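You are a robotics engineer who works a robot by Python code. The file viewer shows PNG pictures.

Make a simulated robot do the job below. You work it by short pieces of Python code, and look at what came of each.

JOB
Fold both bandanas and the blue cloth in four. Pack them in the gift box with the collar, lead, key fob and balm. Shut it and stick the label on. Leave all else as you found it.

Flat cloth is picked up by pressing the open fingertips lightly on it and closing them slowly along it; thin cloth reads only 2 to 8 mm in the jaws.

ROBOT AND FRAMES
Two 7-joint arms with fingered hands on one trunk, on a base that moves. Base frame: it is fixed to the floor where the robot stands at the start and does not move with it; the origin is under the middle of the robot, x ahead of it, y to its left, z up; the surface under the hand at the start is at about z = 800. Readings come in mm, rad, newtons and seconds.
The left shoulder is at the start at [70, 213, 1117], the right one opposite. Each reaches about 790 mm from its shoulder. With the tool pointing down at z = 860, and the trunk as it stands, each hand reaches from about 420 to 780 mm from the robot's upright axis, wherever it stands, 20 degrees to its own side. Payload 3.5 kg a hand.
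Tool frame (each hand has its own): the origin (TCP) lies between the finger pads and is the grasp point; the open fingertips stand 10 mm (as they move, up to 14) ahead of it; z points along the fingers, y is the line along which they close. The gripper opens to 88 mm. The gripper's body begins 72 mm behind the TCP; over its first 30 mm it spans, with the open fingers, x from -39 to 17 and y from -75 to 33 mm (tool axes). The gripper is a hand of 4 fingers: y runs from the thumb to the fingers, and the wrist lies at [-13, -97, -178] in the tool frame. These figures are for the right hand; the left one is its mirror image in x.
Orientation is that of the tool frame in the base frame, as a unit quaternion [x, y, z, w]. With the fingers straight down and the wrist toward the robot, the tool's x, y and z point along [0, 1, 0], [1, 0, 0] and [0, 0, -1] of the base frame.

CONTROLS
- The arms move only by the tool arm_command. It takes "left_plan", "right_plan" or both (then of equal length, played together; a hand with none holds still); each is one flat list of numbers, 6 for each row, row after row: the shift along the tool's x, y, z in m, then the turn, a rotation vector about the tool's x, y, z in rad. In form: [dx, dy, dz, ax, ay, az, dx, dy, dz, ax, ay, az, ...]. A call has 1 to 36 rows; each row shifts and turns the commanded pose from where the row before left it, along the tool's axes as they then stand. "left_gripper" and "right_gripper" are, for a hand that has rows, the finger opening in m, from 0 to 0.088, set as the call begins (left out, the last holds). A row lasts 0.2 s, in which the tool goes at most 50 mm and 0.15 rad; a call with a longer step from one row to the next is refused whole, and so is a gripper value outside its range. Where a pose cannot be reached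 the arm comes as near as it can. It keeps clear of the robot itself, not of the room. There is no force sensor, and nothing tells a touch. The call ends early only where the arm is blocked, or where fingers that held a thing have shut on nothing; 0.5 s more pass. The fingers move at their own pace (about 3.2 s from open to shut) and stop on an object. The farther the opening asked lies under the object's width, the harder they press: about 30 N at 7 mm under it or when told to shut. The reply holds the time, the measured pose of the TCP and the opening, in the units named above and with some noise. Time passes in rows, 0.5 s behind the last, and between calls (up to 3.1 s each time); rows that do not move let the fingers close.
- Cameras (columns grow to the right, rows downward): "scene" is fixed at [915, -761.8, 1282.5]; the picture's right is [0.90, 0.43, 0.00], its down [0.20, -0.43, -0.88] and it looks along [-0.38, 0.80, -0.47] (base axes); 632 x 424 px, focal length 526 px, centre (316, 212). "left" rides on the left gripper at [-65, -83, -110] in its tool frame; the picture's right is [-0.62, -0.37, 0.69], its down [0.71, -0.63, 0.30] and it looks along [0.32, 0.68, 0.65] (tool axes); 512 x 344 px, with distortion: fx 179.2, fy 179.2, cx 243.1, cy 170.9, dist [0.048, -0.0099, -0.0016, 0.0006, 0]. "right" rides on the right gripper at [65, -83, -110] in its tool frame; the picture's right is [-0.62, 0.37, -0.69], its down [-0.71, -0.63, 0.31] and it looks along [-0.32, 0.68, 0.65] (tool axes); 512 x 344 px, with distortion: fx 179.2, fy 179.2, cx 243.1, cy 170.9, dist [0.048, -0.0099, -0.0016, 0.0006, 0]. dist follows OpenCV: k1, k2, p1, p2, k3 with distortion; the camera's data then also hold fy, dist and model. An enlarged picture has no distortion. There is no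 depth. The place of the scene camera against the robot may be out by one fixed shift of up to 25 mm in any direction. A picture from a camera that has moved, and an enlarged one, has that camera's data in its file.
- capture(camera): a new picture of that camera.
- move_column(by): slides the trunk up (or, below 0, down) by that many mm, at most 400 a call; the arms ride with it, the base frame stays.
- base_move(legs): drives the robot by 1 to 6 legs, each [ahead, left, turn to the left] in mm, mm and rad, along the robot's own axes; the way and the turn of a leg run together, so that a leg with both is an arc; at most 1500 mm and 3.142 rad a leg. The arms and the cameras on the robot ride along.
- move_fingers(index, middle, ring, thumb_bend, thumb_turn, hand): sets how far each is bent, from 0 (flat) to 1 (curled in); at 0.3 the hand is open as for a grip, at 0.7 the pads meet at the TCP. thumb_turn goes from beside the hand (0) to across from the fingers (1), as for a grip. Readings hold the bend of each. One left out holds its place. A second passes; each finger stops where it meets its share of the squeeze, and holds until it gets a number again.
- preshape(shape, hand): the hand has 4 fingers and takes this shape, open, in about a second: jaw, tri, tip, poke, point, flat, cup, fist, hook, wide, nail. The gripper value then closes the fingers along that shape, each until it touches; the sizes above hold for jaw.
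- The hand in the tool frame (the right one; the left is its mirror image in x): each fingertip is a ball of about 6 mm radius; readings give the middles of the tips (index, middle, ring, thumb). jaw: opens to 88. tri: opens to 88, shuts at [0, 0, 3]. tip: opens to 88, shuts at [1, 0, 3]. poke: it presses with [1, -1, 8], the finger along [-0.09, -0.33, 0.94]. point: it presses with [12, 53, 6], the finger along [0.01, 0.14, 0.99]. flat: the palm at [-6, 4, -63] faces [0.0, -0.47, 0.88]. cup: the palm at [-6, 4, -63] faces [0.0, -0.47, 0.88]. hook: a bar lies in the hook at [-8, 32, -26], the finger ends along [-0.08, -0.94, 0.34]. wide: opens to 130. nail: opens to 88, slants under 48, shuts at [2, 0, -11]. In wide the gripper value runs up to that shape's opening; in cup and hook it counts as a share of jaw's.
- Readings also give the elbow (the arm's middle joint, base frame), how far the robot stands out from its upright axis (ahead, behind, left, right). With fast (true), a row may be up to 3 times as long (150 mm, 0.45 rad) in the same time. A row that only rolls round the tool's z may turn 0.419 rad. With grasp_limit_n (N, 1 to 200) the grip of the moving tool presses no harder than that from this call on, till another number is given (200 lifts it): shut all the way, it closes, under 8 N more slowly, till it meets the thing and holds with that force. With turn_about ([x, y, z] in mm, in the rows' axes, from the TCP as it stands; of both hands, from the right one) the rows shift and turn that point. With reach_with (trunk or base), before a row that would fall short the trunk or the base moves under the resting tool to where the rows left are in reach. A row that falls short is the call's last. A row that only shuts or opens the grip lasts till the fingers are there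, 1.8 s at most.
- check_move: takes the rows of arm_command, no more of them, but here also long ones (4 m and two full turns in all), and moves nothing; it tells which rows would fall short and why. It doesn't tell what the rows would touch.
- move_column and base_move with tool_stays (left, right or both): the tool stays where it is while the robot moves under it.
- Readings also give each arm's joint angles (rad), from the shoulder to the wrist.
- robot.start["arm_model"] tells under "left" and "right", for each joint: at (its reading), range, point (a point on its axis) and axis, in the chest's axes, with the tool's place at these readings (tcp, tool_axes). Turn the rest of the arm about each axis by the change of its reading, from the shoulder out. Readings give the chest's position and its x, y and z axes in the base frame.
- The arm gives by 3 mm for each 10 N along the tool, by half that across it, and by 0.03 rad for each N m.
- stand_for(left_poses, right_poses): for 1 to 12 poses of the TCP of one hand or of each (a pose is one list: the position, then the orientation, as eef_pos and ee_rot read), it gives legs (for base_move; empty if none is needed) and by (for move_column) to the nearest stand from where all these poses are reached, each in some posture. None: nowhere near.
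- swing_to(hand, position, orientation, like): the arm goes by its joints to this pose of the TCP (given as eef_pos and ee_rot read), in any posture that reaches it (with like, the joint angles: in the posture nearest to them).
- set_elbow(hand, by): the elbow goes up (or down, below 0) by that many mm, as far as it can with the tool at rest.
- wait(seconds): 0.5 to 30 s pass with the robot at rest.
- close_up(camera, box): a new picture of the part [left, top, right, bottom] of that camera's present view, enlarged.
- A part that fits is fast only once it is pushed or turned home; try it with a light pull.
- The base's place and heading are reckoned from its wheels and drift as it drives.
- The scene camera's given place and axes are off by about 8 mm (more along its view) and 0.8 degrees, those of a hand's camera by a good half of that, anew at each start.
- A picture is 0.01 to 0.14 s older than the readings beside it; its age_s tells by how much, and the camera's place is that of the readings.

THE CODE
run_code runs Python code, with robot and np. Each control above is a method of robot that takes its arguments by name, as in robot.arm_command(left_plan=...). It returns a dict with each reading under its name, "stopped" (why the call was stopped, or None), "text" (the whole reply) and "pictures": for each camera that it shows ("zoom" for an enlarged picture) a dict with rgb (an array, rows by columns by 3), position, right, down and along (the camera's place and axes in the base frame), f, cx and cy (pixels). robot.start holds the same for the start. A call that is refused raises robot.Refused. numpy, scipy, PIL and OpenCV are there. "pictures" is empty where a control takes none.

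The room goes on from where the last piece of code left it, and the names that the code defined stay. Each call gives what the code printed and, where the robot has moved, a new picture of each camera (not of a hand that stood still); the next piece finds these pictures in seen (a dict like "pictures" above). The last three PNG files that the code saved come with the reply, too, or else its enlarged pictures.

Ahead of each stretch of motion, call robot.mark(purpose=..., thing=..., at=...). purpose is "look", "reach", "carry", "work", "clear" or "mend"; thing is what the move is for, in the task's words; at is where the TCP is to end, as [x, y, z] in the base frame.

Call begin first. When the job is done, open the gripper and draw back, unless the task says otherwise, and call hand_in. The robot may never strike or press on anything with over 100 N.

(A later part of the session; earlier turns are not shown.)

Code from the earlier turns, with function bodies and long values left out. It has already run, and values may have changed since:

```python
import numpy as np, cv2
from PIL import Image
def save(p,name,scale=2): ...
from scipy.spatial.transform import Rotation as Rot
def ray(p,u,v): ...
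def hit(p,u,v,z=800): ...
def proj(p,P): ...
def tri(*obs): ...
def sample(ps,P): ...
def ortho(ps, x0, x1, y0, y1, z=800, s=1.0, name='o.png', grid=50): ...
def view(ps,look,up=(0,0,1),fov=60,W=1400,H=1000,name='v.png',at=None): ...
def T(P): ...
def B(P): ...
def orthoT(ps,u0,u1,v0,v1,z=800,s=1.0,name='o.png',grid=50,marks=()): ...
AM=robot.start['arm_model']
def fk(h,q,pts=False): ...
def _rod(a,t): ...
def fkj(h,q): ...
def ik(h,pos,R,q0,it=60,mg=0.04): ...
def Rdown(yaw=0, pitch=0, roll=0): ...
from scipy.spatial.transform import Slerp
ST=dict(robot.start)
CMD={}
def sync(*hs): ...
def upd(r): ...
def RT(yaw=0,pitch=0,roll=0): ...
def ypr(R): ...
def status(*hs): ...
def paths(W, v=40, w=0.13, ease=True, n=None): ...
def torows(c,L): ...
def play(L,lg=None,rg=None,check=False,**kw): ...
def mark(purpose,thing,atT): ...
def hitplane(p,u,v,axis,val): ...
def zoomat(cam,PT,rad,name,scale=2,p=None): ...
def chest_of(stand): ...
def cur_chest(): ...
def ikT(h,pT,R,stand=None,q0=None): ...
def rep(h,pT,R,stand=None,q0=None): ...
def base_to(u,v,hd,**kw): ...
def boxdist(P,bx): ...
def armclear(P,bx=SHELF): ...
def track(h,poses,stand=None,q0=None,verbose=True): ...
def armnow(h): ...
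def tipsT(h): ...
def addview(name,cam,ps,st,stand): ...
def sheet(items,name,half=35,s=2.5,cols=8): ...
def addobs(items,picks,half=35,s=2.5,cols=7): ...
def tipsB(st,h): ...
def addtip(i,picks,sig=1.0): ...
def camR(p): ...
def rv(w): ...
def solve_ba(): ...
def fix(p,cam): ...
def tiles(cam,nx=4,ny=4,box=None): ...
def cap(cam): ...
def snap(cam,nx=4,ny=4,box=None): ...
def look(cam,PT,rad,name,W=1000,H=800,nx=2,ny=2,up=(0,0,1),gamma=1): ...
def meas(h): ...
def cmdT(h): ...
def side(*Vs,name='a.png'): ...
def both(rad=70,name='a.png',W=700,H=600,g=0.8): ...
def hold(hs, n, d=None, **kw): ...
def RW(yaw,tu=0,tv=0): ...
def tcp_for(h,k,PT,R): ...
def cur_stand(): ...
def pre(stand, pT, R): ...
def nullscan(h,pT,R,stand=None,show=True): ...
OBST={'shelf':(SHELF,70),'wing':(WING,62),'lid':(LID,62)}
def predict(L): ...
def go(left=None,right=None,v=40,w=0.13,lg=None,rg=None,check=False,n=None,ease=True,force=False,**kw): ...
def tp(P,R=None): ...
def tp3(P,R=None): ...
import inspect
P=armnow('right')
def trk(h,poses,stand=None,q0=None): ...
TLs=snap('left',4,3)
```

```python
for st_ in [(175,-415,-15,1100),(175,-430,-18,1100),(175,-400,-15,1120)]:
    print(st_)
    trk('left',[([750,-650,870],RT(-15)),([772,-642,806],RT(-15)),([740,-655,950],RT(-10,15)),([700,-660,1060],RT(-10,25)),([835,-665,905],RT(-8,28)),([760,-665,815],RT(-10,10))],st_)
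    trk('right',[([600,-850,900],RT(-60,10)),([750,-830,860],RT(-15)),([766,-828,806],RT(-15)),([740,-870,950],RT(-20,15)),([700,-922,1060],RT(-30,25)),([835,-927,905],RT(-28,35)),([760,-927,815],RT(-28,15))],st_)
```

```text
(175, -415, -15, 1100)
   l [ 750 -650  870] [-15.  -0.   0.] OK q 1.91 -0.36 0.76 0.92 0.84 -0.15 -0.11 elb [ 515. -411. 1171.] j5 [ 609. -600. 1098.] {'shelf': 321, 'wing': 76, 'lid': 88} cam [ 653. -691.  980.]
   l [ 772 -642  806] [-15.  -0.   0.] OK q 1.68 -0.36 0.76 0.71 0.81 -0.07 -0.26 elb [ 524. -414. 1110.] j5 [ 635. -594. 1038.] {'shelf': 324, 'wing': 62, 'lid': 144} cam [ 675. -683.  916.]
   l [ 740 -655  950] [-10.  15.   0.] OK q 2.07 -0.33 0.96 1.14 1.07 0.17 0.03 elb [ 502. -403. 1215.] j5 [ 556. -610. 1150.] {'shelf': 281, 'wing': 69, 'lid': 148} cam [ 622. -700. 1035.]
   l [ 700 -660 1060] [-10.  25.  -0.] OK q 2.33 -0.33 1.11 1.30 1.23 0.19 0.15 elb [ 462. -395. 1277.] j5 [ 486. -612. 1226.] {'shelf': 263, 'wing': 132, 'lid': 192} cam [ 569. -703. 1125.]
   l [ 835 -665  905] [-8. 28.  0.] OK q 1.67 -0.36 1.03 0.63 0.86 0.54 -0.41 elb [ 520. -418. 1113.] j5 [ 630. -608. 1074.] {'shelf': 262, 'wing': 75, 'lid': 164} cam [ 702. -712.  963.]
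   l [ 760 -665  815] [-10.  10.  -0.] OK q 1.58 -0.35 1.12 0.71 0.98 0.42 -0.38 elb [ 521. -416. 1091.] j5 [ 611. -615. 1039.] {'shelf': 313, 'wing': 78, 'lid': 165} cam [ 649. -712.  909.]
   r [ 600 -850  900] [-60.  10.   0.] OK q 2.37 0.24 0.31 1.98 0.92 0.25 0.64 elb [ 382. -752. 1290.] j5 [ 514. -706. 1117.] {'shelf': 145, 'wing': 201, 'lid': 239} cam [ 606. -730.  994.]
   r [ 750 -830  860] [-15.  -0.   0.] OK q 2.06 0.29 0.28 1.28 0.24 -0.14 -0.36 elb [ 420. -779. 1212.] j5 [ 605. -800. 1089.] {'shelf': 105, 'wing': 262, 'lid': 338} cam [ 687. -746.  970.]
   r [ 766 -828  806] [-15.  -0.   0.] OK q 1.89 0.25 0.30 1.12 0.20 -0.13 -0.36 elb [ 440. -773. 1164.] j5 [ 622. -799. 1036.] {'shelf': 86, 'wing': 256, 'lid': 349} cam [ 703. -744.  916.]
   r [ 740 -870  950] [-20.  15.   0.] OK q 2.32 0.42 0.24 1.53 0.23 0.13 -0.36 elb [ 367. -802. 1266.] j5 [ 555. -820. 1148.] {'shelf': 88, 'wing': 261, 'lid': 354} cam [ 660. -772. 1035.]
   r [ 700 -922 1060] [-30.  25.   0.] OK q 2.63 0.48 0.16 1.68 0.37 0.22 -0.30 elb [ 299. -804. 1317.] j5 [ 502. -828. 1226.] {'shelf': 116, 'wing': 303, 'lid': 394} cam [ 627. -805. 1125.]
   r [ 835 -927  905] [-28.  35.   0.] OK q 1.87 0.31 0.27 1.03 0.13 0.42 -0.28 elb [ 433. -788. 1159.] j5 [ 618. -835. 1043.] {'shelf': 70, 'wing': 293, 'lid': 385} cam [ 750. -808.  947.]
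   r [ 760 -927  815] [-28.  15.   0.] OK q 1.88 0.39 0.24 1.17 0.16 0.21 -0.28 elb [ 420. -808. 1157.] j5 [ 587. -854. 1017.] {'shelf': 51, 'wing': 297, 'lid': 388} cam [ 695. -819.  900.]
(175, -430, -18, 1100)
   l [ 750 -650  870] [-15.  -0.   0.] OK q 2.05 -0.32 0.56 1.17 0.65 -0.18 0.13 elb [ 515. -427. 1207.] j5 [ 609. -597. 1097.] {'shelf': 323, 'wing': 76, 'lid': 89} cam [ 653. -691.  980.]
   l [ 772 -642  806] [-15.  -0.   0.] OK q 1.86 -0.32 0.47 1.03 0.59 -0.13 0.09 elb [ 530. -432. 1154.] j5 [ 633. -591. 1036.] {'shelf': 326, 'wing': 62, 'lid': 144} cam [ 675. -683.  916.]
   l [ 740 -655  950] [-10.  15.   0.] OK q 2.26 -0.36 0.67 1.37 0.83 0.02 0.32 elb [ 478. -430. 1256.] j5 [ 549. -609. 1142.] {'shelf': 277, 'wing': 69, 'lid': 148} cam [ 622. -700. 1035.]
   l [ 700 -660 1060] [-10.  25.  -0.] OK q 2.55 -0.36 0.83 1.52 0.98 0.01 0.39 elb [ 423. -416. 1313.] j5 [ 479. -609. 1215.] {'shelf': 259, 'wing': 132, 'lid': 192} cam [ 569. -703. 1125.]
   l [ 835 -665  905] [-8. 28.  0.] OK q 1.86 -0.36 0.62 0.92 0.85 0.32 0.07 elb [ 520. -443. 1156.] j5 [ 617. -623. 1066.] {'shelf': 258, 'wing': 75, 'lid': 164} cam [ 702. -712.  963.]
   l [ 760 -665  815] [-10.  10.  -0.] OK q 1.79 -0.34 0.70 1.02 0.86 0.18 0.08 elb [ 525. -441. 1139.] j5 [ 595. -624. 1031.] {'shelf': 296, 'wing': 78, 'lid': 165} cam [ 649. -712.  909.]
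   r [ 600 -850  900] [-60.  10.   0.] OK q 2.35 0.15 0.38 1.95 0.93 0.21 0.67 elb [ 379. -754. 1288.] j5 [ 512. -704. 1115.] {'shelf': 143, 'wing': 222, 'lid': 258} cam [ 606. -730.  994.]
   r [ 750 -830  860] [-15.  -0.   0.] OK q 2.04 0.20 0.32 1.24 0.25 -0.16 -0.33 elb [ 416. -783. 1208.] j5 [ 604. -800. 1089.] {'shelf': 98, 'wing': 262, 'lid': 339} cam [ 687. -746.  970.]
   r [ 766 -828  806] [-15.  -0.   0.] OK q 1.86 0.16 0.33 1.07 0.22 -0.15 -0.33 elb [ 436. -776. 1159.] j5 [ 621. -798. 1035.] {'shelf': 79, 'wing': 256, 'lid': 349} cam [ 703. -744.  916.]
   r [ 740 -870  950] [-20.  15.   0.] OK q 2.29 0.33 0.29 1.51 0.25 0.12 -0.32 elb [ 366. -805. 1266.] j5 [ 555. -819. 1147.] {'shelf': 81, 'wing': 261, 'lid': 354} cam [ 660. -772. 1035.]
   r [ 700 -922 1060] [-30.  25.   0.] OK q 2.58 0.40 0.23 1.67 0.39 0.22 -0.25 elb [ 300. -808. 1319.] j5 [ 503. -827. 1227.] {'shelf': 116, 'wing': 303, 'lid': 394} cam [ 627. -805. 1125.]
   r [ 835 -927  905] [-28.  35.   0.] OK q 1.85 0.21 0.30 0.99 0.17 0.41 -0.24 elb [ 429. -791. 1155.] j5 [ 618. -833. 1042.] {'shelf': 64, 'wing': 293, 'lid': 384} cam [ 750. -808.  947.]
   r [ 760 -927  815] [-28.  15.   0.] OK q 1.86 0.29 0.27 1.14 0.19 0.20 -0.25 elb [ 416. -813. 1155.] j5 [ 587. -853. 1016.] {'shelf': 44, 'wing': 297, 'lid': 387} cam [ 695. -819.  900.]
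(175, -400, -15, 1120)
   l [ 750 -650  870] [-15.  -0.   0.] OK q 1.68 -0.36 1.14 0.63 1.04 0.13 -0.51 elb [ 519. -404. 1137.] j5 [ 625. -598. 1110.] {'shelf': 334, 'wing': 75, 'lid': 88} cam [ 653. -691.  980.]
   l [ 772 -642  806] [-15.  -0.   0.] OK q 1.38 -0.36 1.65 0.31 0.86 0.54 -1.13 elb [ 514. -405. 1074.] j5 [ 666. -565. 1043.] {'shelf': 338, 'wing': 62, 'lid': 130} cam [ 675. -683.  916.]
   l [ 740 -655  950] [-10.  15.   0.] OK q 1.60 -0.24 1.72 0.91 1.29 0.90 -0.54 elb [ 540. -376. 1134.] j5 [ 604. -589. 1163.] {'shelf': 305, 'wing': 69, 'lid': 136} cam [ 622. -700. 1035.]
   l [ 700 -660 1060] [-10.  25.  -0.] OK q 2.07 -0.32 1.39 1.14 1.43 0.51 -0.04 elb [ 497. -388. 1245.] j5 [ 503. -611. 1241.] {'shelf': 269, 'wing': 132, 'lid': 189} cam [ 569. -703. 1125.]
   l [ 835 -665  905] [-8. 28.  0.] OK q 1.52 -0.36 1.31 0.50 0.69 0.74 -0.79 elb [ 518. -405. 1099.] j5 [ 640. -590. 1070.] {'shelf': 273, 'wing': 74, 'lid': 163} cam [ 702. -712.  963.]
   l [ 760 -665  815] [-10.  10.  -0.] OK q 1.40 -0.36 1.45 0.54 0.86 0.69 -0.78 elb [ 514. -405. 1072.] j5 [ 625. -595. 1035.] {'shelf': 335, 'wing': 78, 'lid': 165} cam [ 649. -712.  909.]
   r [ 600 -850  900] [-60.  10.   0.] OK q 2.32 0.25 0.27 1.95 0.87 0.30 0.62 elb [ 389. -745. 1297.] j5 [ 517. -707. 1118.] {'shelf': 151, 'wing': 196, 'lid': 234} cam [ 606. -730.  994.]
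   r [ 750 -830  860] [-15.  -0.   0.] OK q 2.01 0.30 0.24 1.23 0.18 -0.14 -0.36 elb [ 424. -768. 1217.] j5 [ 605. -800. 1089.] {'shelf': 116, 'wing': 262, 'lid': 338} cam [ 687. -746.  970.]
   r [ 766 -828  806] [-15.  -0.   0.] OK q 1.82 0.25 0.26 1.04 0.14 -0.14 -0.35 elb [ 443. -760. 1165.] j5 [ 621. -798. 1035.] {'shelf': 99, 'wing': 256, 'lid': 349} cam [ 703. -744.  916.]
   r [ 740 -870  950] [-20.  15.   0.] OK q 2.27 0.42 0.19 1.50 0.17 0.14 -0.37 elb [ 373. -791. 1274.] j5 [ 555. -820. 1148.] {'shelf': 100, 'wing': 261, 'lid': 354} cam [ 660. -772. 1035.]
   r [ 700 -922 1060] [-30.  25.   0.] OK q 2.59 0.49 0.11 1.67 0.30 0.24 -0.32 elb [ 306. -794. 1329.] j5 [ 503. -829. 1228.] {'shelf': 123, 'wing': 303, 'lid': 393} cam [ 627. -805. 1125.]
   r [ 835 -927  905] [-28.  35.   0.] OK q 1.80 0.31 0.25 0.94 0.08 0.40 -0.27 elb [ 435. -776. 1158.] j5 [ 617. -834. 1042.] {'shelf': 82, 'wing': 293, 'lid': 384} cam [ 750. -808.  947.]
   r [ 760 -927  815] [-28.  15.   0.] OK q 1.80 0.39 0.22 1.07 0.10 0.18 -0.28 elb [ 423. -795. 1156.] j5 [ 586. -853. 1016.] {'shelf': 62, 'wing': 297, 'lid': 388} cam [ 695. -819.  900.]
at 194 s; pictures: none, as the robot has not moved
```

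```python
def lay(a,p0=(688,-760),u0=568):
    e1=np.array([np.cos(np.radians(a)),np.sin(np.radians(a))]);e2=np.array([e1[1],-e1[0]])
    r0=np.array(p0)+e1*(u0-p0[0])/e1[0]
    return r0,e1,e2
S1=(170,-455,-20,1100)
ql=trk('left',[([750,-650,870],RT(-15)),([772,-642,806],RT(-10)),([740,-665,950],RT(-10,15)),([720,-680,1060],RT(-20,25))],S1)
qr=trk('right',[([600,-850,900],RT(-60,10)),([750,-830,860],RT(-15)),([766,-828,806],RT(-15)),([720,-860,950],RT(-20,15)),([640,-910,1060],RT(-45,20))],S1)
for a,S2 in [(0,(170,-465,-42,1090)),(10,(170,-465,-40,1090)),(10,(170,-465,-46,1090)),(20,(170,-465,-38,1090))]:
    r0,e1,e2=lay(a);print(a,S2)
    Pl=lambda s,z:list(r0+e1*277+e2*s)+[z];Pr=lambda s,z:list(r0+e1*13+e2*s)+[z]
    trk('left',[(Pl(-10,1060),RT(-55,28)),(Pl(120,900),RT(-55,30)),(Pl(45,815),RT(-55,15))],S2,ql)
    trk('right',[(Pr(-10,1060),RT(-75,20)),(Pr(120,900),RT(-75,20)),(Pr(45,815),RT(-75,12))],S2,qr)
```

```text
l [ 750 -650  870] [-15.  -0.   0.] OK q 2.10 -0.20 0.55 1.33 0.63 -0.10 0.14 elb [ 524. -435. 1224.] j5 [ 613. -599. 1101.] {'shelf': 324, 'wing': 78, 'lid': 94} cam [ 653. -691.  980.]
   l [ 772 -642  806] [-10.  -0.   0.] OK q 1.90 -0.24 0.48 1.16 0.63 -0.07 0.17 elb [ 537. -449. 1169.] j5 [ 632. -604. 1039.] {'shelf': 325, 'wing': 67, 'lid': 149} cam [ 679. -692.  916.]
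   l [ 740 -665  950] [-10.  15.   0.] OK q 2.29 -0.29 0.64 1.48 0.82 0.06 0.35 elb [ 482. -447. 1267.] j5 [ 551. -620. 1144.] {'shelf': 269, 'wing': 75, 'lid': 154} cam [ 622. -710. 1035.]
   l [ 720 -680 1060] [-20.  25.   0.] OK q 2.56 -0.21 0.73 1.63 0.75 0.14 0.25 elb [ 443. -411. 1327.] j5 [ 515. -595. 1222.] {'shelf': 269, 'wing': 133, 'lid': 197} cam [ 583. -699. 1125.]
   r [ 600 -850  900] [-60.  10.   0.] OK q 2.33 0.06 0.46 1.91 0.97 0.16 0.72 elb [ 378. -760. 1285.] j5 [ 509. -703. 1113.] {'shelf': 134, 'wing': 243, 'lid': 282} cam [ 606. -730.  994.]
   r [ 750 -830  860] [-15.  -0.   0.] OK q 2.02 0.11 0.36 1.21 0.29 -0.16 -0.29 elb [ 413. -792. 1204.] j5 [ 604. -800. 1088.] {'shelf': 89, 'wing': 262, 'lid': 339} cam [ 687. -746.  970.]
   r [ 766 -828  806] [-15.  -0.   0.] OK q 1.84 0.06 0.35 1.03 0.26 -0.16 -0.30 elb [ 432. -784. 1154.] j5 [ 620. -798. 1034.] {'shelf': 67, 'wing': 256, 'lid': 349} cam [ 703. -744.  916.]
   r [ 720 -860  950] [-20.  15.   0.] OK q 2.32 0.25 0.34 1.61 0.30 0.19 -0.24 elb [ 354. -815. 1277.] j5 [ 538. -811. 1151.] {'shelf': 71, 'wing': 260, 'lid': 354} cam [ 640. -762. 1035.]
   r [ 640 -910 1060] [-45.  20.   0.] OK q 2.66 0.23 0.35 1.82 0.74 0.14 0.15 elb [ 289. -785. 1345.] j5 [ 486. -772. 1241.] {'shelf': 114, 'wing': 302, 'lid': 390} cam [ 604. -782. 1135.]
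0 (170, -465, -42, 1090)
   l [ 845. -750. 1060.] [-55.  28.  -0.] OK q 2.45 0.45 0.28 1.46 -0.01 0.02 -0.59 elb [ 588. -388. 1279.] j5 [ 722. -551. 1203.] {'shelf': 165, 'wing': 81, 'lid': 79} cam [ 720. -685. 1118.]
   l [ 845. -880.  900.] [-55.  30.   0.] OK q 1.83 0.16 0.41 0.92 -0.06 0.15 -0.52 elb [ 603. -517. 1140.] j5 [ 725. -677. 1042.] {'shelf': 362, 'wing': 61, 'lid': 85} cam [ 719. -813.  954.]
   l [ 845. -805.  815.] [-55.  15.   0.] OK q 1.79 0.24 0.34 1.00 -0.04 0.01 -0.54 elb [ 618. -497. 1128.] j5 [ 743. -637. 1007.] {'shelf': 367, 'wing': 56, 'lid': 120} cam [ 729. -753.  900.]
   r [ 581. -750. 1060.] [-75.  20.   0.] NO 39/39 q 2.57 -0.36 1.09 1.50 1.43 -0.23 0.58 elb [ 280. -675. 1308.] j5 [ 465. -577. 1231.] {'shelf': 36, 'wing': 280, 'lid': 309} cam [ 614. -621. 1135.]
   r [ 581. -880.  900.] [-75.  20.   0.] NO 33/0 q 2.05 -0.34 0.80 1.34 1.36 0.15 0.62 elb [ 343. -746. 1199.] j5 [ 521. -682. 1080.] {'shelf': 113, 'wing': 259, 'lid': 301} cam [ 614. -751.  975.]
   r [ 581. -805.  815.] [-75.  12.   0.] NO 12/12 q 1.81 -0.36 0.94 1.27 1.43 0.26 0.65 elb [ 359. -750. 1139.] j5 [ 526. -649. 1030.] {'shelf': 85, 'wing': 248, 'lid': 292} cam [ 617. -688.  905.]
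10 (170, -465, -40, 1090)
   l [ 839. -723. 1060.] [-55.  28.  -0.] OK q 2.48 0.48 0.28 1.53 -0.02 0.03 -0.62 elb [ 583. -364. 1284.] j5 [ 716. -524. 1204.] {'shelf': 179, 'wing': 68, 'lid': 65} cam [ 714. -658. 1118.]
   l [ 862. -851.  900.] [-55.  30.   0.] OK q 1.82 0.19 0.42 0.91 -0.10 0.13 -0.56 elb [ 609. -495. 1138.] j5 [ 740. -648. 1041.] {'shelf': 388, 'wing': 39, 'lid': 71} cam [ 736. -785.  954.]
   l [ 849. -777.  815.] [-55.  15.   0.] OK q 1.82 0.27 0.34 1.05 -0.07 0.02 -0.58 elb [ 621. -475. 1134.] j5 [ 747. -609. 1007.] {'shelf': 392, 'wing': 34, 'lid': 101} cam [ 733. -726.  900.]
   r [ 579. -769. 1060.] [-75.  20.   0.] NO 24/24 q 2.56 -0.36 1.02 1.48 1.43 -0.25 0.57 elb [ 290. -675. 1305.] j5 [ 477. -583. 1226.] {'shelf': 44, 'wing': 274, 'lid': 302} cam [ 612. -641. 1135.]
   r [ 602. -897.  900.] [-75.  20.   0.] NO 19/0 q 2.03 -0.33 0.72 1.24 1.29 0.11 0.56 elb [ 353. -746. 1192.] j5 [ 540. -698. 1079.] {'shelf': 108, 'wing': 248, 'lid': 290} cam [ 635. -769.  975.]
   r [ 589. -823.  815.] [-75.  12.   0.] OK q 1.81 -0.36 0.88 1.21 1.41 0.22 0.63 elb [ 369. -744. 1137.] j5 [ 540. -654. 1025.] {'shelf': 90, 'wing': 236, 'lid': 283} cam [ 624. -706.  905.]
10 (170, -465, -46, 1090)
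   l [ 839. -723. 1060.] [-55.  28.  -0.] OK q 2.60 0.61 0.18 1.64 0.02 0.06 -0.68 elb [ 593. -357. 1286.] j5 [ 718. -524. 1205.] {'shelf': 142, 'wing': 68, 'lid': 64} cam [ 714. -658. 1118.]
   l [ 862. -851.  900.] [-55.  30.   0.] OK q 1.91 0.35 0.37 1.10 -0.12 0.21 -0.60 elb [ 627. -497. 1159.] j5 [ 745. -648. 1045.] {'shelf': 395, 'wing': 38, 'lid': 68} cam [ 736. -785.  954.]
   l [ 849. -777.  815.] [-55.  15.   0.] OK q 1.89 0.42 0.29 1.21 -0.08 0.10 -0.61 elb [ 637. -478. 1151.] j5 [ 752. -610. 1011.] {'shelf': 399, 'wing': 31, 'lid': 94} cam [ 733. -726.  900.]
   r [ 579. -769. 1060.] [-75.  20.   0.] NO 40/40 q 2.52 -0.36 1.12 1.45 1.43 -0.16 0.52 elb [ 271. -688. 1301.] j5 [ 463. -596. 1233.] {'shelf': 33, 'wing': 291, 'lid': 321} cam [ 612. -641. 1135.]
   r [ 602. -897.  900.] [-75.  20.   0.] NO 36/1 q 1.87 -0.36 1.00 0.99 1.43 0.35 0.30 elb [ 337. -759. 1154.] j5 [ 545. -710. 1091.] {'shelf': 81, 'wing': 255, 'lid': 311} cam [ 635. -769.  975.]
   r [ 589. -823.  815.] [-75.  12.   0.] NO 17/17 q 1.72 -0.36 1.05 1.11 1.43 0.39 0.45 elb [ 341. -763. 1117.] j5 [ 531. -679. 1035.] {'shelf': 70, 'wing': 253, 'lid': 306} cam [ 624. -706.  905.]
20 (170, -465, -38, 1090)
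   l [ 825. -700. 1060.] [-55.  28.  -0.] OK q 2.53 0.49 0.28 1.62 -0.02 0.06 -0.65 elb [ 573. -339. 1290.] j5 [ 703. -500. 1205.] {'shelf': 192, 'wing': 57, 'lid': 61} cam [ 700. -634. 1118.]
   l [ 869. -822.  900.] [-55.  30.   0.] OK q 1.84 0.22 0.42 0.96 -0.14 0.13 -0.60 elb [ 614. -472. 1142.] j5 [ 748. -618. 1041.] {'shelf': 411, 'wing': 23, 'lid': 63} cam [ 743. -755.  954.]
   l [ 844. -751.  815.] [-55.  15.   0.] OK q 1.85 0.28 0.34 1.14 -0.09 0.06 -0.61 elb [ 622. -453. 1143.] j5 [ 744. -583. 1009.] {'shelf': 414, 'wing': 19, 'lid': 85} cam [ 728. -700.  900.]
   r [ 577. -790. 1060.] [-75.  20.   0.] NO 8/8 q 2.54 -0.36 0.94 1.46 1.43 -0.27 0.56 elb [ 300. -674. 1303.] j5 [ 490. -591. 1220.] {'shelf': 55, 'wing': 270, 'lid': 295} cam [ 610. -661. 1135.]
   r [ 621. -912.  900.] [-75.  20.   0.] NO 4/0 q 2.02 -0.34 0.60 1.17 1.21 0.04 0.53 elb [ 365. -739. 1188.] j5 [ 556. -711. 1075.] {'shelf': 109, 'wing': 244, 'lid': 285} cam [ 654. -783.  975.]
   r [ 596. -842.  815.] [-75.  12.   0.] OK q 1.88 -0.36 0.72 1.26 1.27 0.10 0.68 elb [ 375. -738. 1153.] j5 [ 541. -668. 1021.] {'shelf': 100, 'wing': 240, 'lid': 291} cam [ 631. -724.  905.]
at 194 s; pictures: none, as the robot has not moved
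```

```python
q=trk('left',[([610,-728,860],RT(-92)),([608,-726,806],RT(-98)),([600,-660,980],RT(-90))])
for S1 in [(170,-455,-20,1100),(165,-455,-15,1100),(120,-440,-15,1100)]:
    print(S1)
    trk('left',[([560,-480,980],RT(-75)),([480,-170,945],RT(-60)),([480,-310,812],RT(-80)),([480,-310,812],RT(-90))],S1,q)
    trk('left',[([560,-480,980],RT(-60)),([410,-190,945],RT(-30)),([520,-280,812],RT(-40))],S1,q)
V=look('left',[610,-690,800],110,None,W=900,H=800)
Image.fromarray(V['rgb']).save('a.png')
orthoT(V['tiles'],500,720,-780,-560,z=805,s=4,name='o.png',grid=20);
```

```text
l [ 610 -728  860] [-92.  -0.   0.] OK q 2.14 0.18 0.49 1.62 -0.02 -0.20 -0.96 elb [ 560. -422. 1235.] j5 [ 616. -582. 1090.] {'shelf': 300, 'wing': 136, 'lid': 152} cam [ 548. -643.  970.]
   l [ 608 -726  806] [-98.  -0.   0.] OK q 1.99 0.17 0.45 1.53 -0.10 -0.21 -1.10 elb [ 572. -436. 1195.] j5 [ 627. -582. 1036.] {'shelf': 303, 'wing': 134, 'lid': 163} cam [ 555. -635.  916.]
   l [ 600 -660  980] [-90.  -0.   0.] OK q 2.55 0.36 0.45 1.89 0.05 -0.34 -0.90 elb [ 521. -333. 1318.] j5 [ 593. -510. 1203.] {'shelf': 312, 'wing': 136, 'lid': 162} cam [ 535. -577. 1090.]
(170, -455, -20, 1100)
   l [ 560 -480  980] [-75.  -0.   0.] OK q 2.86 0.53 0.36 2.39 0.11 -0.17 -0.90 elb [ 445. -178. 1343.] j5 [ 525. -339. 1210.] {'shelf': 442, 'wing': 117, 'lid': 115} cam [ 476. -417. 1090.]
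   l [ 480 -170  945] [-60.  -0.   0.] NO 151/151 q 2.93 1.60 0.72 2.47 1.43 -0.34 -1.30 elb [ 429.   -7. 1106.] j5 [ 509. -199. 1188.] {'shelf': 482, 'wing': 207, 'lid': 206} cam [ 382. -131. 1055.]
   l [ 480 -310  812] [-80.  -0.   0.] NO 135/28 q 2.62 2.18 0.63 2.47 1.43 -0.04 -2.07 elb [338. -21. 953.] j5 [ 497. -157. 1033.] {'shelf': 557, 'wing': 209, 'lid': 209} cam [ 402. -240.  922.]
   l [ 480 -310  812] [-90.  -0.   0.] NO 27/17 q 2.66 2.11 0.57 2.47 1.43 -0.12 -2.16 elb [356. -17. 966.] j5 [ 505. -166. 1041.] {'shelf': 557, 'wing': 252, 'lid': 253} cam [ 415. -227.  922.]
   l [ 560 -480  980] [-60.  -0.   0.] OK q 2.90 0.46 0.40 2.46 0.21 -0.02 -0.59 elb [ 431. -192. 1356.] j5 [ 500. -351. 1215.] {'shelf': 438, 'wing': 119, 'lid': 117} cam [ 462. -441. 1090.]
   l [ 410 -190  945] [-30.  -0.   0.] NO 202/202 q 2.93 1.43 0.63 2.47 1.43 -0.25 -0.76 elb [ 438.  -16. 1153.] j5 [ 514. -223. 1196.] {'shelf': 465, 'wing': 203, 'lid': 203} cam [ 306. -205. 1055.]
   l [ 520 -280  812] [-40.  -0.   0.] NO 185/43 q 2.57 2.35 0.76 2.47 1.43 0.31 -1.66 elb [302. -37. 926.] j5 [ 477. -136. 1022.] {'shelf': 557, 'wing': 202, 'lid': 202} cam [ 415. -276.  922.]
(165, -455, -15, 1100)
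   l [ 560 -480  980] [-75.  -0.   0.] OK q 2.77 0.45 0.44 2.30 0.07 -0.20 -0.90 elb [ 434. -183. 1343.] j5 [ 523. -338. 1209.] {'shelf': 450, 'wing': 121, 'lid': 119} cam [ 476. -417. 1090.]
   l [ 480 -170  945] [-60.  -0.   0.] NO 28/1 q 1.90 2.13 1.86 2.47 1.43 -0.58 -1.83 elb [ 229.   24. 1064.] j5 [ 396.  -73. 1177.] {'shelf': 482, 'wing': 219, 'lid': 219} cam [ 382. -131. 1055.]
   l [ 480 -310  812] [-80.  -0.   0.] NO 26/16 q 2.90 2.12 0.34 2.47 1.43 0.00 -1.99 elb [344. -15. 953.] j5 [ 487. -163. 1039.] {'shelf': 568, 'wing': 263, 'lid': 263} cam [ 402. -240.  922.]
   l [ 480 -310  812] [-90.  -0.   0.] NO 15/4 q 2.93 1.99 0.25 2.47 1.34 -0.08 -2.08 elb [359.  -3. 982.] j5 [ 493. -170. 1047.] {'shelf': 568, 'wing': 265, 'lid': 265} cam [ 415. -227.  922.]
   l [ 560 -480  980] [-60.  -0.   0.] OK q 2.82 0.39 0.48 2.37 0.17 -0.04 -0.61 elb [ 420. -197. 1355.] j5 [ 498. -351. 1214.] {'shelf': 441, 'wing': 123, 'lid': 121} cam [ 462. -441. 1090.]
   l [ 410 -190  945] [-30.  -0.   0.] NO 104/85 q 1.81 2.45 2.01 2.47 1.43 -0.63 -1.64 elb [ 139.  -10. 1061.] j5 [ 325.  -48. 1178.] {'shelf': 466, 'wing': 226, 'lid': 225} cam [ 306. -205. 1055.]
   l [ 520 -280  812] [-40.  -0.   0.] NO 88/32 q 2.79 2.23 0.49 2.47 1.43 0.37 -1.54 elb [315. -23. 931.] j5 [ 474. -146. 1029.] {'shelf': 568, 'wing': 254, 'lid': 254} cam [ 415. -276.  922.]
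(120, -440, -15, 1100)
   l [ 560 -480  980] [-75.  -0.   0.] OK q 2.66 0.40 0.45 2.12 0.05 -0.28 -0.93 elb [ 412. -188. 1333.] j5 [ 519. -338. 1206.] {'shelf': 450, 'wing': 160, 'lid': 158} cam [ 476. -417. 1090.]
   l [ 480 -170  945] [-60.  -0.   0.] NO 76/76 q 2.93 1.68 0.71 2.30 1.43 -0.32 -1.57 elb [ 335.   30. 1083.] j5 [ 464. -122. 1184.] {'shelf': 482, 'wing': 219, 'lid': 218} cam [ 382. -131. 1055.]
   l [ 480 -310  812] [-80.  -0.   0.] NO 62/0 q 1.92 1.50 0.94 2.41 0.74 0.01 -1.89 elb [ 362.   20. 1099.] j5 [ 469. -169. 1048.] {'shelf': 583, 'wing': 257, 'lid': 260} cam [ 402. -240.  922.]
   l [ 480 -310  812] [-90.  -0.   0.] OK q 1.92 1.45 0.94 2.35 0.76 -0.12 -2.02 elb [ 375.   14. 1104.] j5 [ 485. -173. 1050.] {'shelf': 583, 'wing': 269, 'lid': 269} cam [ 415. -227.  922.]
   l [ 560 -480  980] [-60.  -0.   0.] OK q 2.71 0.36 0.48 2.19 0.16 -0.11 -0.66 elb [ 399. -198. 1344.] j5 [ 494. -350. 1211.] {'shelf': 441, 'wing': 162, 'lid': 160} cam [ 462. -441. 1090.]
   l [ 410 -190  945] [-30.  -0.   0.] NO 128/128 q 2.93 1.53 0.70 2.47 1.43 -0.19 -0.88 elb [ 343.   26. 1126.] j5 [ 437. -165. 1195.] {'shelf': 467, 'wing': 246, 'lid': 246} cam [ 306. -205. 1055.]
   l [ 520 -280  812] [-40.  -0.   0.] NO 112/2 q 2.93 1.85 0.12 2.47 1.08 0.45 -1.36 elb [ 325.   21. 1017.] j5 [ 450. -162. 1045.] {'shelf': 583, 'wing': 269, 'lid': 270} cam [ 415. -276.  922.]
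at 196 s; pictures: a.png, o.png
```

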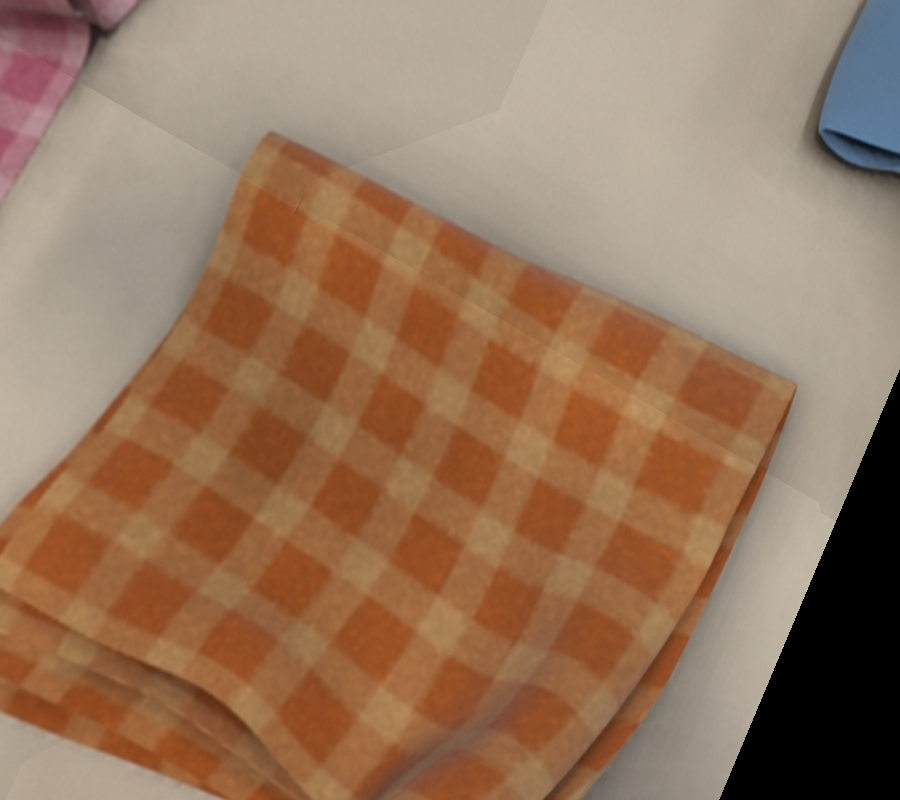

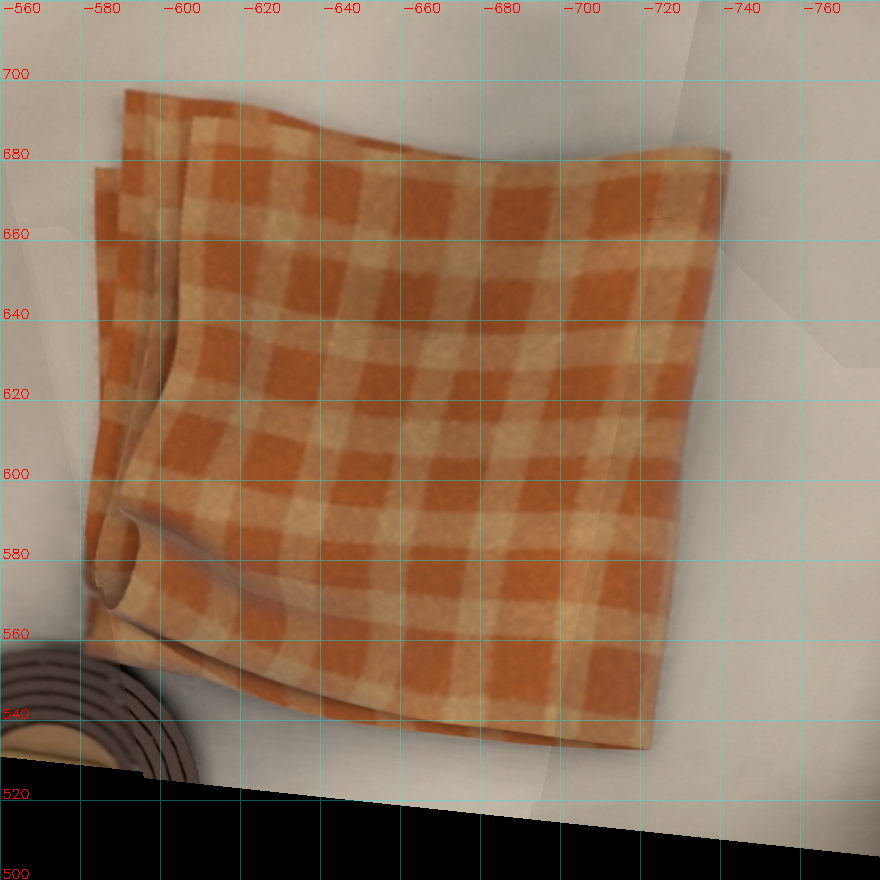

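```python
for S1 in [(70,-400,-10,1100),(60,-420,-5,1100),(60,-360,-15,1100),(40,-420,-10,1100)]:
    print(S1)
    q2=trk('left',[([520,-380,1000],RT(-75)),([478,-190,945],RT(-80)),([478,-315,812],RT(-90)),([478,-260,1050],RT(-85)),([665,-250,1050],RT(-90)),([668,-250,945],RT(-90)),([668,-385,835],RT(-90))],S1,q)
```

```text
(70, -400, -10, 1100)
   l [ 520 -380 1000] [-75.  -0.   0.] OK q 2.70 0.46 0.40 2.06 0.03 -0.43 -1.04 elb [ 330. -106. 1333.] j5 [ 469. -240. 1221.] {'shelf': 521, 'wing': 211, 'lid': 210} cam [ 436. -317. 1110.]
   l [ 478 -190  945] [-80.  -0.   0.] OK q 2.93 0.53 -0.43 2.19 -0.32 -0.62 -1.59 elb [ 278.  -56. 1337.] j5 [ 426.  -66. 1170.] {'shelf': 556, 'wing': 253, 'lid': 251} cam [ 400. -120. 1055.]
   l [ 478 -315  812] [-90.  -0.   0.] OK q 2.28 0.42 0.03 2.12 -0.35 -0.19 -1.64 elb [ 413. -120. 1254.] j5 [ 477. -176. 1047.] {'shelf': 604, 'wing': 271, 'lid': 271} cam [ 413. -232.  922.]
   l [ 478 -260 1050] [-85.  -0.   0.] OK q 2.92 0.05 -0.52 2.09 -1.02 -0.74 -1.08 elb [ 264. -186. 1382.] j5 [ 435. -116. 1257.] {'shelf': 605, 'wing': 272, 'lid': 272} cam [ 406. -183. 1160.]
   l [ 665 -250 1050] [-90.  -0.   0.] OK q 2.28 0.44 0.05 0.97 -1.01 -1.20 -0.73 elb [ 412. -115. 1253.] j5 [ 632.  -97. 1219.] {'shelf': 632, 'wing': 123, 'lid': 90} cam [ 600. -167. 1160.]
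   l [ 668 -250  945] [-90.  -0.   0.] OK q 2.14 0.37 -0.15 1.07 -1.03 -0.91 -0.90 elb [ 434. -135. 1225.] j5 [ 636.  -98. 1137.] {'shelf': 632, 'wing': 81, 'lid': 88} cam [ 603. -167. 1055.]
   l [ 668 -385  835] [-90.  -0.   0.] OK q 1.89 0.09 -0.06 1.03 -0.85 -0.61 -0.91 elb [ 461. -222. 1167.] j5 [ 648. -232. 1045.] {'shelf': 598, 'wing': 81, 'lid': 81} cam [ 603. -302.  945.]
(60, -420, -5, 1100)
   l [ 520 -380 1000] [-75.  -0.   0.] OK q 2.63 0.41 0.44 1.96 -0.01 -0.50 -1.08 elb [ 311. -120. 1328.] j5 [ 465. -241. 1219.] {'shelf': 534, 'wing': 226, 'lid': 225} cam [ 436. -317. 1110.]
   l [ 478 -190  945] [-80.  -0.   0.] OK q 2.86 0.74 -0.12 2.07 0.02 -0.69 -1.68 elb [ 249.  -20. 1300.] j5 [ 423.  -71. 1170.] {'shelf': 556, 'wing': 253, 'lid': 251} cam [ 400. -120. 1055.]
   l [ 478 -315  812] [-90.  -0.   0.] OK q 2.21 0.53 0.26 2.02 -0.12 -0.30 -1.71 elb [ 381.  -89. 1231.] j5 [ 469. -179. 1047.] {'shelf': 604, 'wing': 271, 'lid': 271} cam [ 413. -232.  922.]
   l [ 478 -260 1050] [-85.  -0.   0.] OK q 2.93 0.74 0.30 2.01 0.24 -0.88 -1.48 elb [ 236.  -27. 1313.] j5 [ 424. -135. 1262.] {'shelf': 605, 'wing': 272, 'lid': 272} cam [ 406. -183. 1160.]
   l [ 665 -250 1050] [-90.  -0.   0.] OK q 2.23 0.44 0.50 0.95 0.05 -1.35 -1.55 elb [ 385. -118. 1247.] j5 [ 607. -142. 1240.] {'shelf': 621, 'wing': 123, 'lid': 90} cam [ 600. -167. 1160.]
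   l [ 668 -250  945] [-90.  -0.   0.] OK q 2.08 0.48 0.47 1.05 -0.01 -1.15 -1.63 elb [ 401. -110. 1209.] j5 [ 615. -138. 1149.] {'shelf': 621, 'wing': 82, 'lid': 88} cam [ 603. -167. 1055.]
   l [ 668 -385  835] [-90.  -0.   0.] OK q 1.80 0.23 0.60 0.97 -0.01 -0.87 -1.55 elb [ 437. -185. 1144.] j5 [ 625. -259. 1049.] {'shelf': 598, 'wing': 81, 'lid': 81} cam [ 603. -302.  945.]
(60, -360, -15, 1100)
   l [ 520 -380 1000] [-75.  -0.   0.] OK q 2.70 0.45 0.41 2.05 0.05 -0.39 -0.97 elb [ 345.  -92. 1334.] j5 [ 472. -238. 1222.] {'shelf': 517, 'wing': 217, 'lid': 216} cam [ 436. -317. 1110.]
   l [ 478 -190  945] [-80.  -0.   0.] OK q 2.93 0.46 -0.49 2.25 -0.41 -0.54 -1.52 elb [ 294.  -53. 1348.] j5 [ 430.  -60. 1171.] {'shelf': 556, 'wing': 253, 'lid': 251} cam [ 400. -120. 1055.]
   l [ 478 -315  812] [-90.  -0.   0.] OK q 2.28 0.36 -0.01 2.14 -0.42 -0.12 -1.55 elb [ 427. -127. 1258.] j5 [ 482. -175. 1047.] {'shelf': 604, 'wing': 271, 'lid': 271} cam [ 413. -232.  922.]
   l [ 478 -260 1050] [-85.  -0.   0.] OK q 2.92 -0.01 -0.57 2.12 -1.06 -0.67 -1.02 elb [ 267. -181. 1383.] j5 [ 439. -113. 1259.] {'shelf': 605, 'wing': 272, 'lid': 272} cam [ 406. -183. 1160.]
   l [ 665 -250 1050] [-90.  -0.   0.] OK q 2.33 0.42 -0.08 1.02 -1.07 -1.09 -0.67 elb [ 418. -107. 1265.] j5 [ 638.  -93. 1224.] {'shelf': 653, 'wing': 123, 'lid': 90} cam [ 600. -167. 1160.]
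   l [ 668 -250  945] [-90.  -0.   0.] OK q 2.18 0.34 -0.25 1.13 -1.06 -0.81 -0.86 elb [ 441. -130. 1236.] j5 [ 641.  -96. 1143.] {'shelf': 663, 'wing': 81, 'lid': 88} cam [ 603. -167. 1055.]
   l [ 668 -385  835] [-90.  -0.   0.] OK q 1.90 0.10 -0.11 1.03 -0.87 -0.55 -0.84 elb [ 465. -214. 1168.] j5 [ 652. -231. 1047.] {'shelf': 598, 'wing': 81, 'lid': 81} cam [ 603. -302.  945.]
(40, -420, -10, 1100)
   l [ 520 -380 1000] [-75.  -0.   0.] OK q 2.66 0.48 0.36 1.95 0.01 -0.51 -1.10 elb [ 309. -121. 1325.] j5 [ 464. -242. 1219.] {'shelf': 497, 'wing': 237, 'lid': 236} cam [ 436. -317. 1110.]
   l [ 478 -190  945] [-80.  -0.   0.] OK q 2.93 0.72 -0.29 2.05 -0.07 -0.71 -1.67 elb [ 249.  -36. 1306.] j5 [ 422.  -72. 1169.] {'shelf': 556, 'wing': 253, 'lid': 251} cam [ 400. -120. 1055.]
   l [ 478 -315  812] [-90.  -0.   0.] OK q 2.25 0.58 0.14 2.01 -0.17 -0.32 -1.71 elb [ 378. -100. 1235.] j5 [ 468. -179. 1047.] {'shelf': 604, 'wing': 271, 'lid': 271} cam [ 413. -232.  922.]
   l [ 478 -260 1050] [-85.  -0.   0.] OK q 2.91 0.94 0.45 1.98 0.62 -0.86 -1.63 elb [ 249.   -4. 1273.] j5 [ 425. -142. 1268.] {'shelf': 605, 'wing': 272, 'lid': 272} cam [ 406. -183. 1160.]
   l [ 665 -250 1050] [-90.  -0.   0.] OK q 2.23 0.51 0.51 0.89 0.33 -1.38 -1.79 elb [ 386. -131. 1244.] j5 [ 608. -157. 1248.] {'shelf': 612, 'wing': 123, 'lid': 90} cam [ 600. -167. 1160.]
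   l [ 668 -250  945] [-90.  -0.   0.] OK q 2.07 0.58 0.55 1.00 0.28 -1.17 -1.85 elb [ 401. -115. 1202.] j5 [ 617. -151. 1157.] {'shelf': 612, 'wing': 82, 'lid': 88} cam [ 603. -167. 1055.]
   l [ 668 -385  835] [-90.  -0.   0.] OK q 1.78 0.36 0.73 0.95 0.22 -0.88 -1.74 elb [ 435. -185. 1137.] j5 [ 626. -268. 1055.] {'shelf': 598, 'wing': 81, 'lid': 81} cam [ 603. -302.  945.]
at 196 s; pictures: none, as the robot has not moved
```

```python
Rl=RT(-98,-4)
mark('reach','orange bandana',[609,-724,826])
go(left=[([622,-700,890],RT(-88,-2)),([609,-724,826],Rl)],lg=28,v=[40,25])
status('left');print(tipsT('left'))
V=look('left',[609,-724,806],70,None,W=900,H=800)
Image.fromarray(V['rgb']).save('a.png')
orthoT(V['tiles'],520,700,-790,-650,z=805,s=5,name='o.png',grid=10,marks=[tipsT('left')[0],tipsT('left')[3]]);
```

```text
left T [ 609.8 -723.9  824.5] ypr [-98.1  -3.7  -0.2] w 26.4 err [ 0.8  0.1 -1.5] elb [ 559.2 -441.  1217.1] q [2.07, 0.13, 0.44, 1.55, -0.06, -0.27, -1.04]
t 198.4 stopped None base T [ 142.8 -443.7] -34.6 chest z 1099.6
[[ 606.9 -743.6  819.1]
 [ 618.2 -724.2  865. ]
 [ 631.  -723.9  871.1]
 [ 612.5 -702.9  822.9]]
at 199 s; pictures: scene, left, a.png, o.png
```

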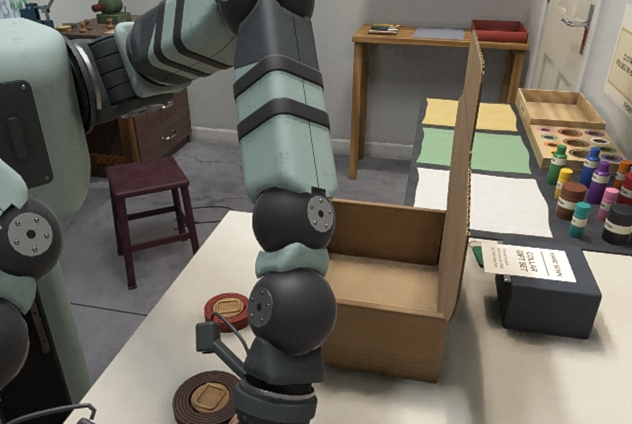

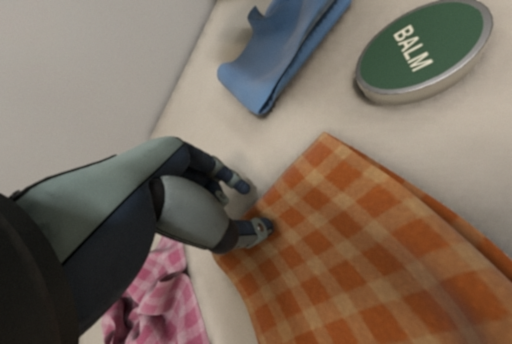

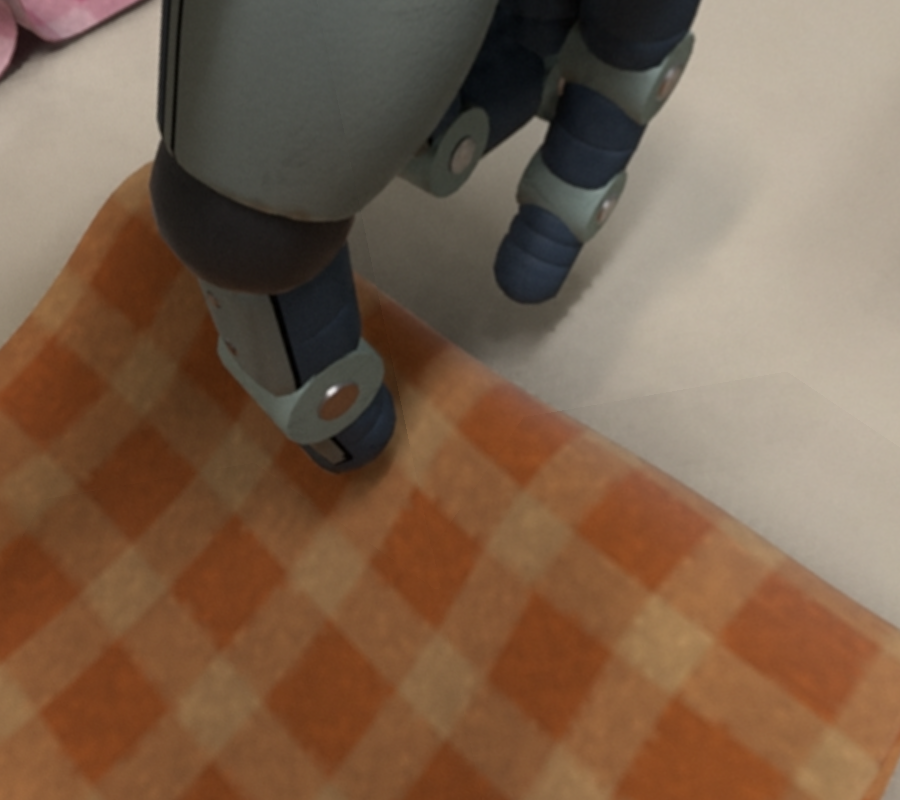

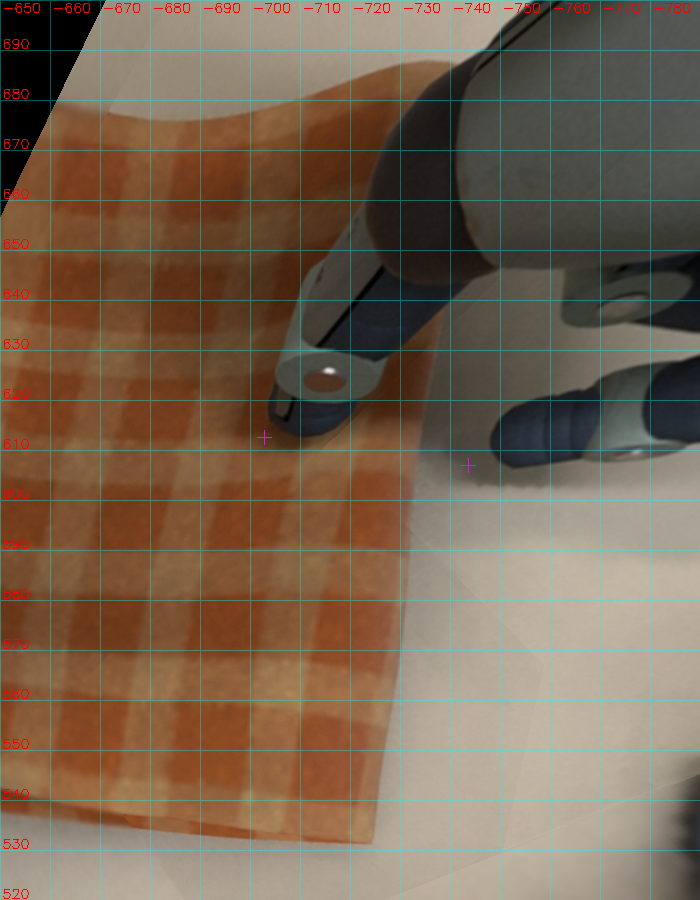

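```python
mark('reach','orange bandana',[609,-724,807.5])
go(left=[([609,-724,807.5],Rl)],v=9)
status('left');print(tipsT('left'))
V=look('left',[609,-724,806],60,None,W=900,H=800)
Image.fromarray(V['rgb']).save('a.png')
```

```text
left T [ 609.2 -724.5  808.5] ypr [-98.   -3.4  -0.1] w 26.4 err [ 0.2 -0.5  1. ] elb [ 562.  -445.9 1204.2] q [2.02, 0.13, 0.43, 1.53, -0.07, -0.24, -1.06]
t 200.0 stopped None base T [ 142.8 -443.7] -34.6 chest z 1099.5
[[ 607.  -743.4  804.5]
 [ 617.6 -724.6  849. ]
 [ 630.4 -724.3  855.1]
 [ 612.  -703.5  806.8]]
at 200 s; pictures: scene, left, a.png
```

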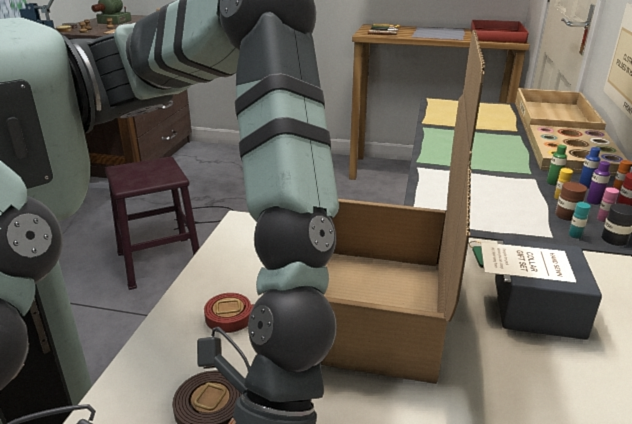

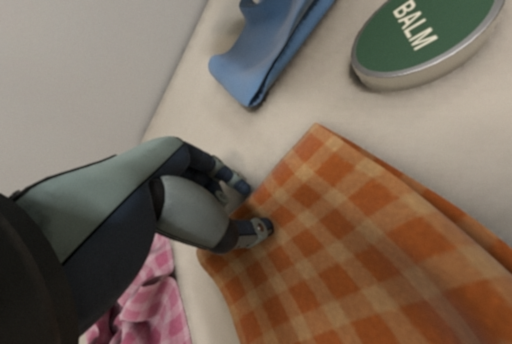

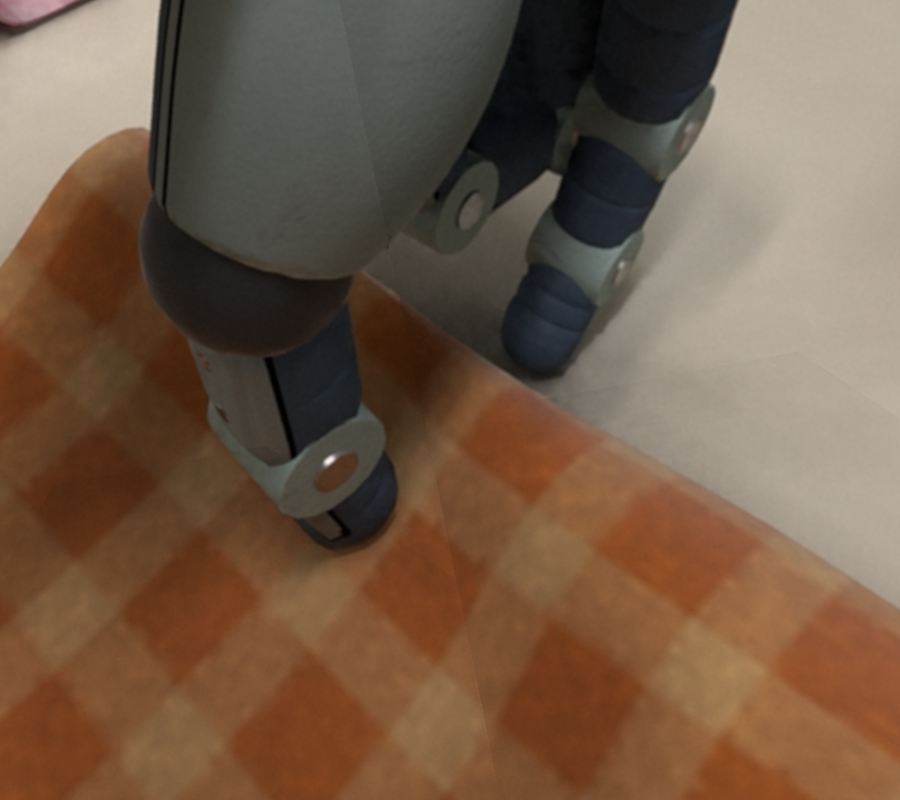

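```python
def pinch(h,shift,n1=5,n2=3,force=7):
    # close slowly while the TCP shifts (table axes) during the first n1 rows
    p,R=CMD[h];s=B(shift)
    L={h:[(p+s*min(1,(i+1)/n1),R) for i in range(n1+n2)]}
    return play(L,**{h[0]+'g':0},grasp_limit_n=force)
mark('reach','orange bandana',[610,-715,807.5])
pinch('left',[1.3,9,0])
status('left');print(tipsT('left'))
V=look('left',[609,-718,806],70,None,W=900,H=800)
Image.fromarray(V['rgb']).save('a.png')
```

```text
left T [ 610.9 -715.9  808.8] ypr [-98.   -3.4   0. ] w 0.0 err [ 0.6 -0.9  1.3] elb [ 563.6 -440.1 1208. ] q [2.04, 0.14, 0.42, 1.56, -0.08, -0.23, -1.07]
t 202.4 stopped None base T [ 142.8 -443.7] -34.6 chest z 1099.5
[[ 609.1 -721.5  804.9]
 [ 618.6 -717.1  853.1]
 [ 631.9 -716.1  859.6]
 [ 612.3 -710.   805.5]]
at 203 s; pictures: scene, left, a.png
```

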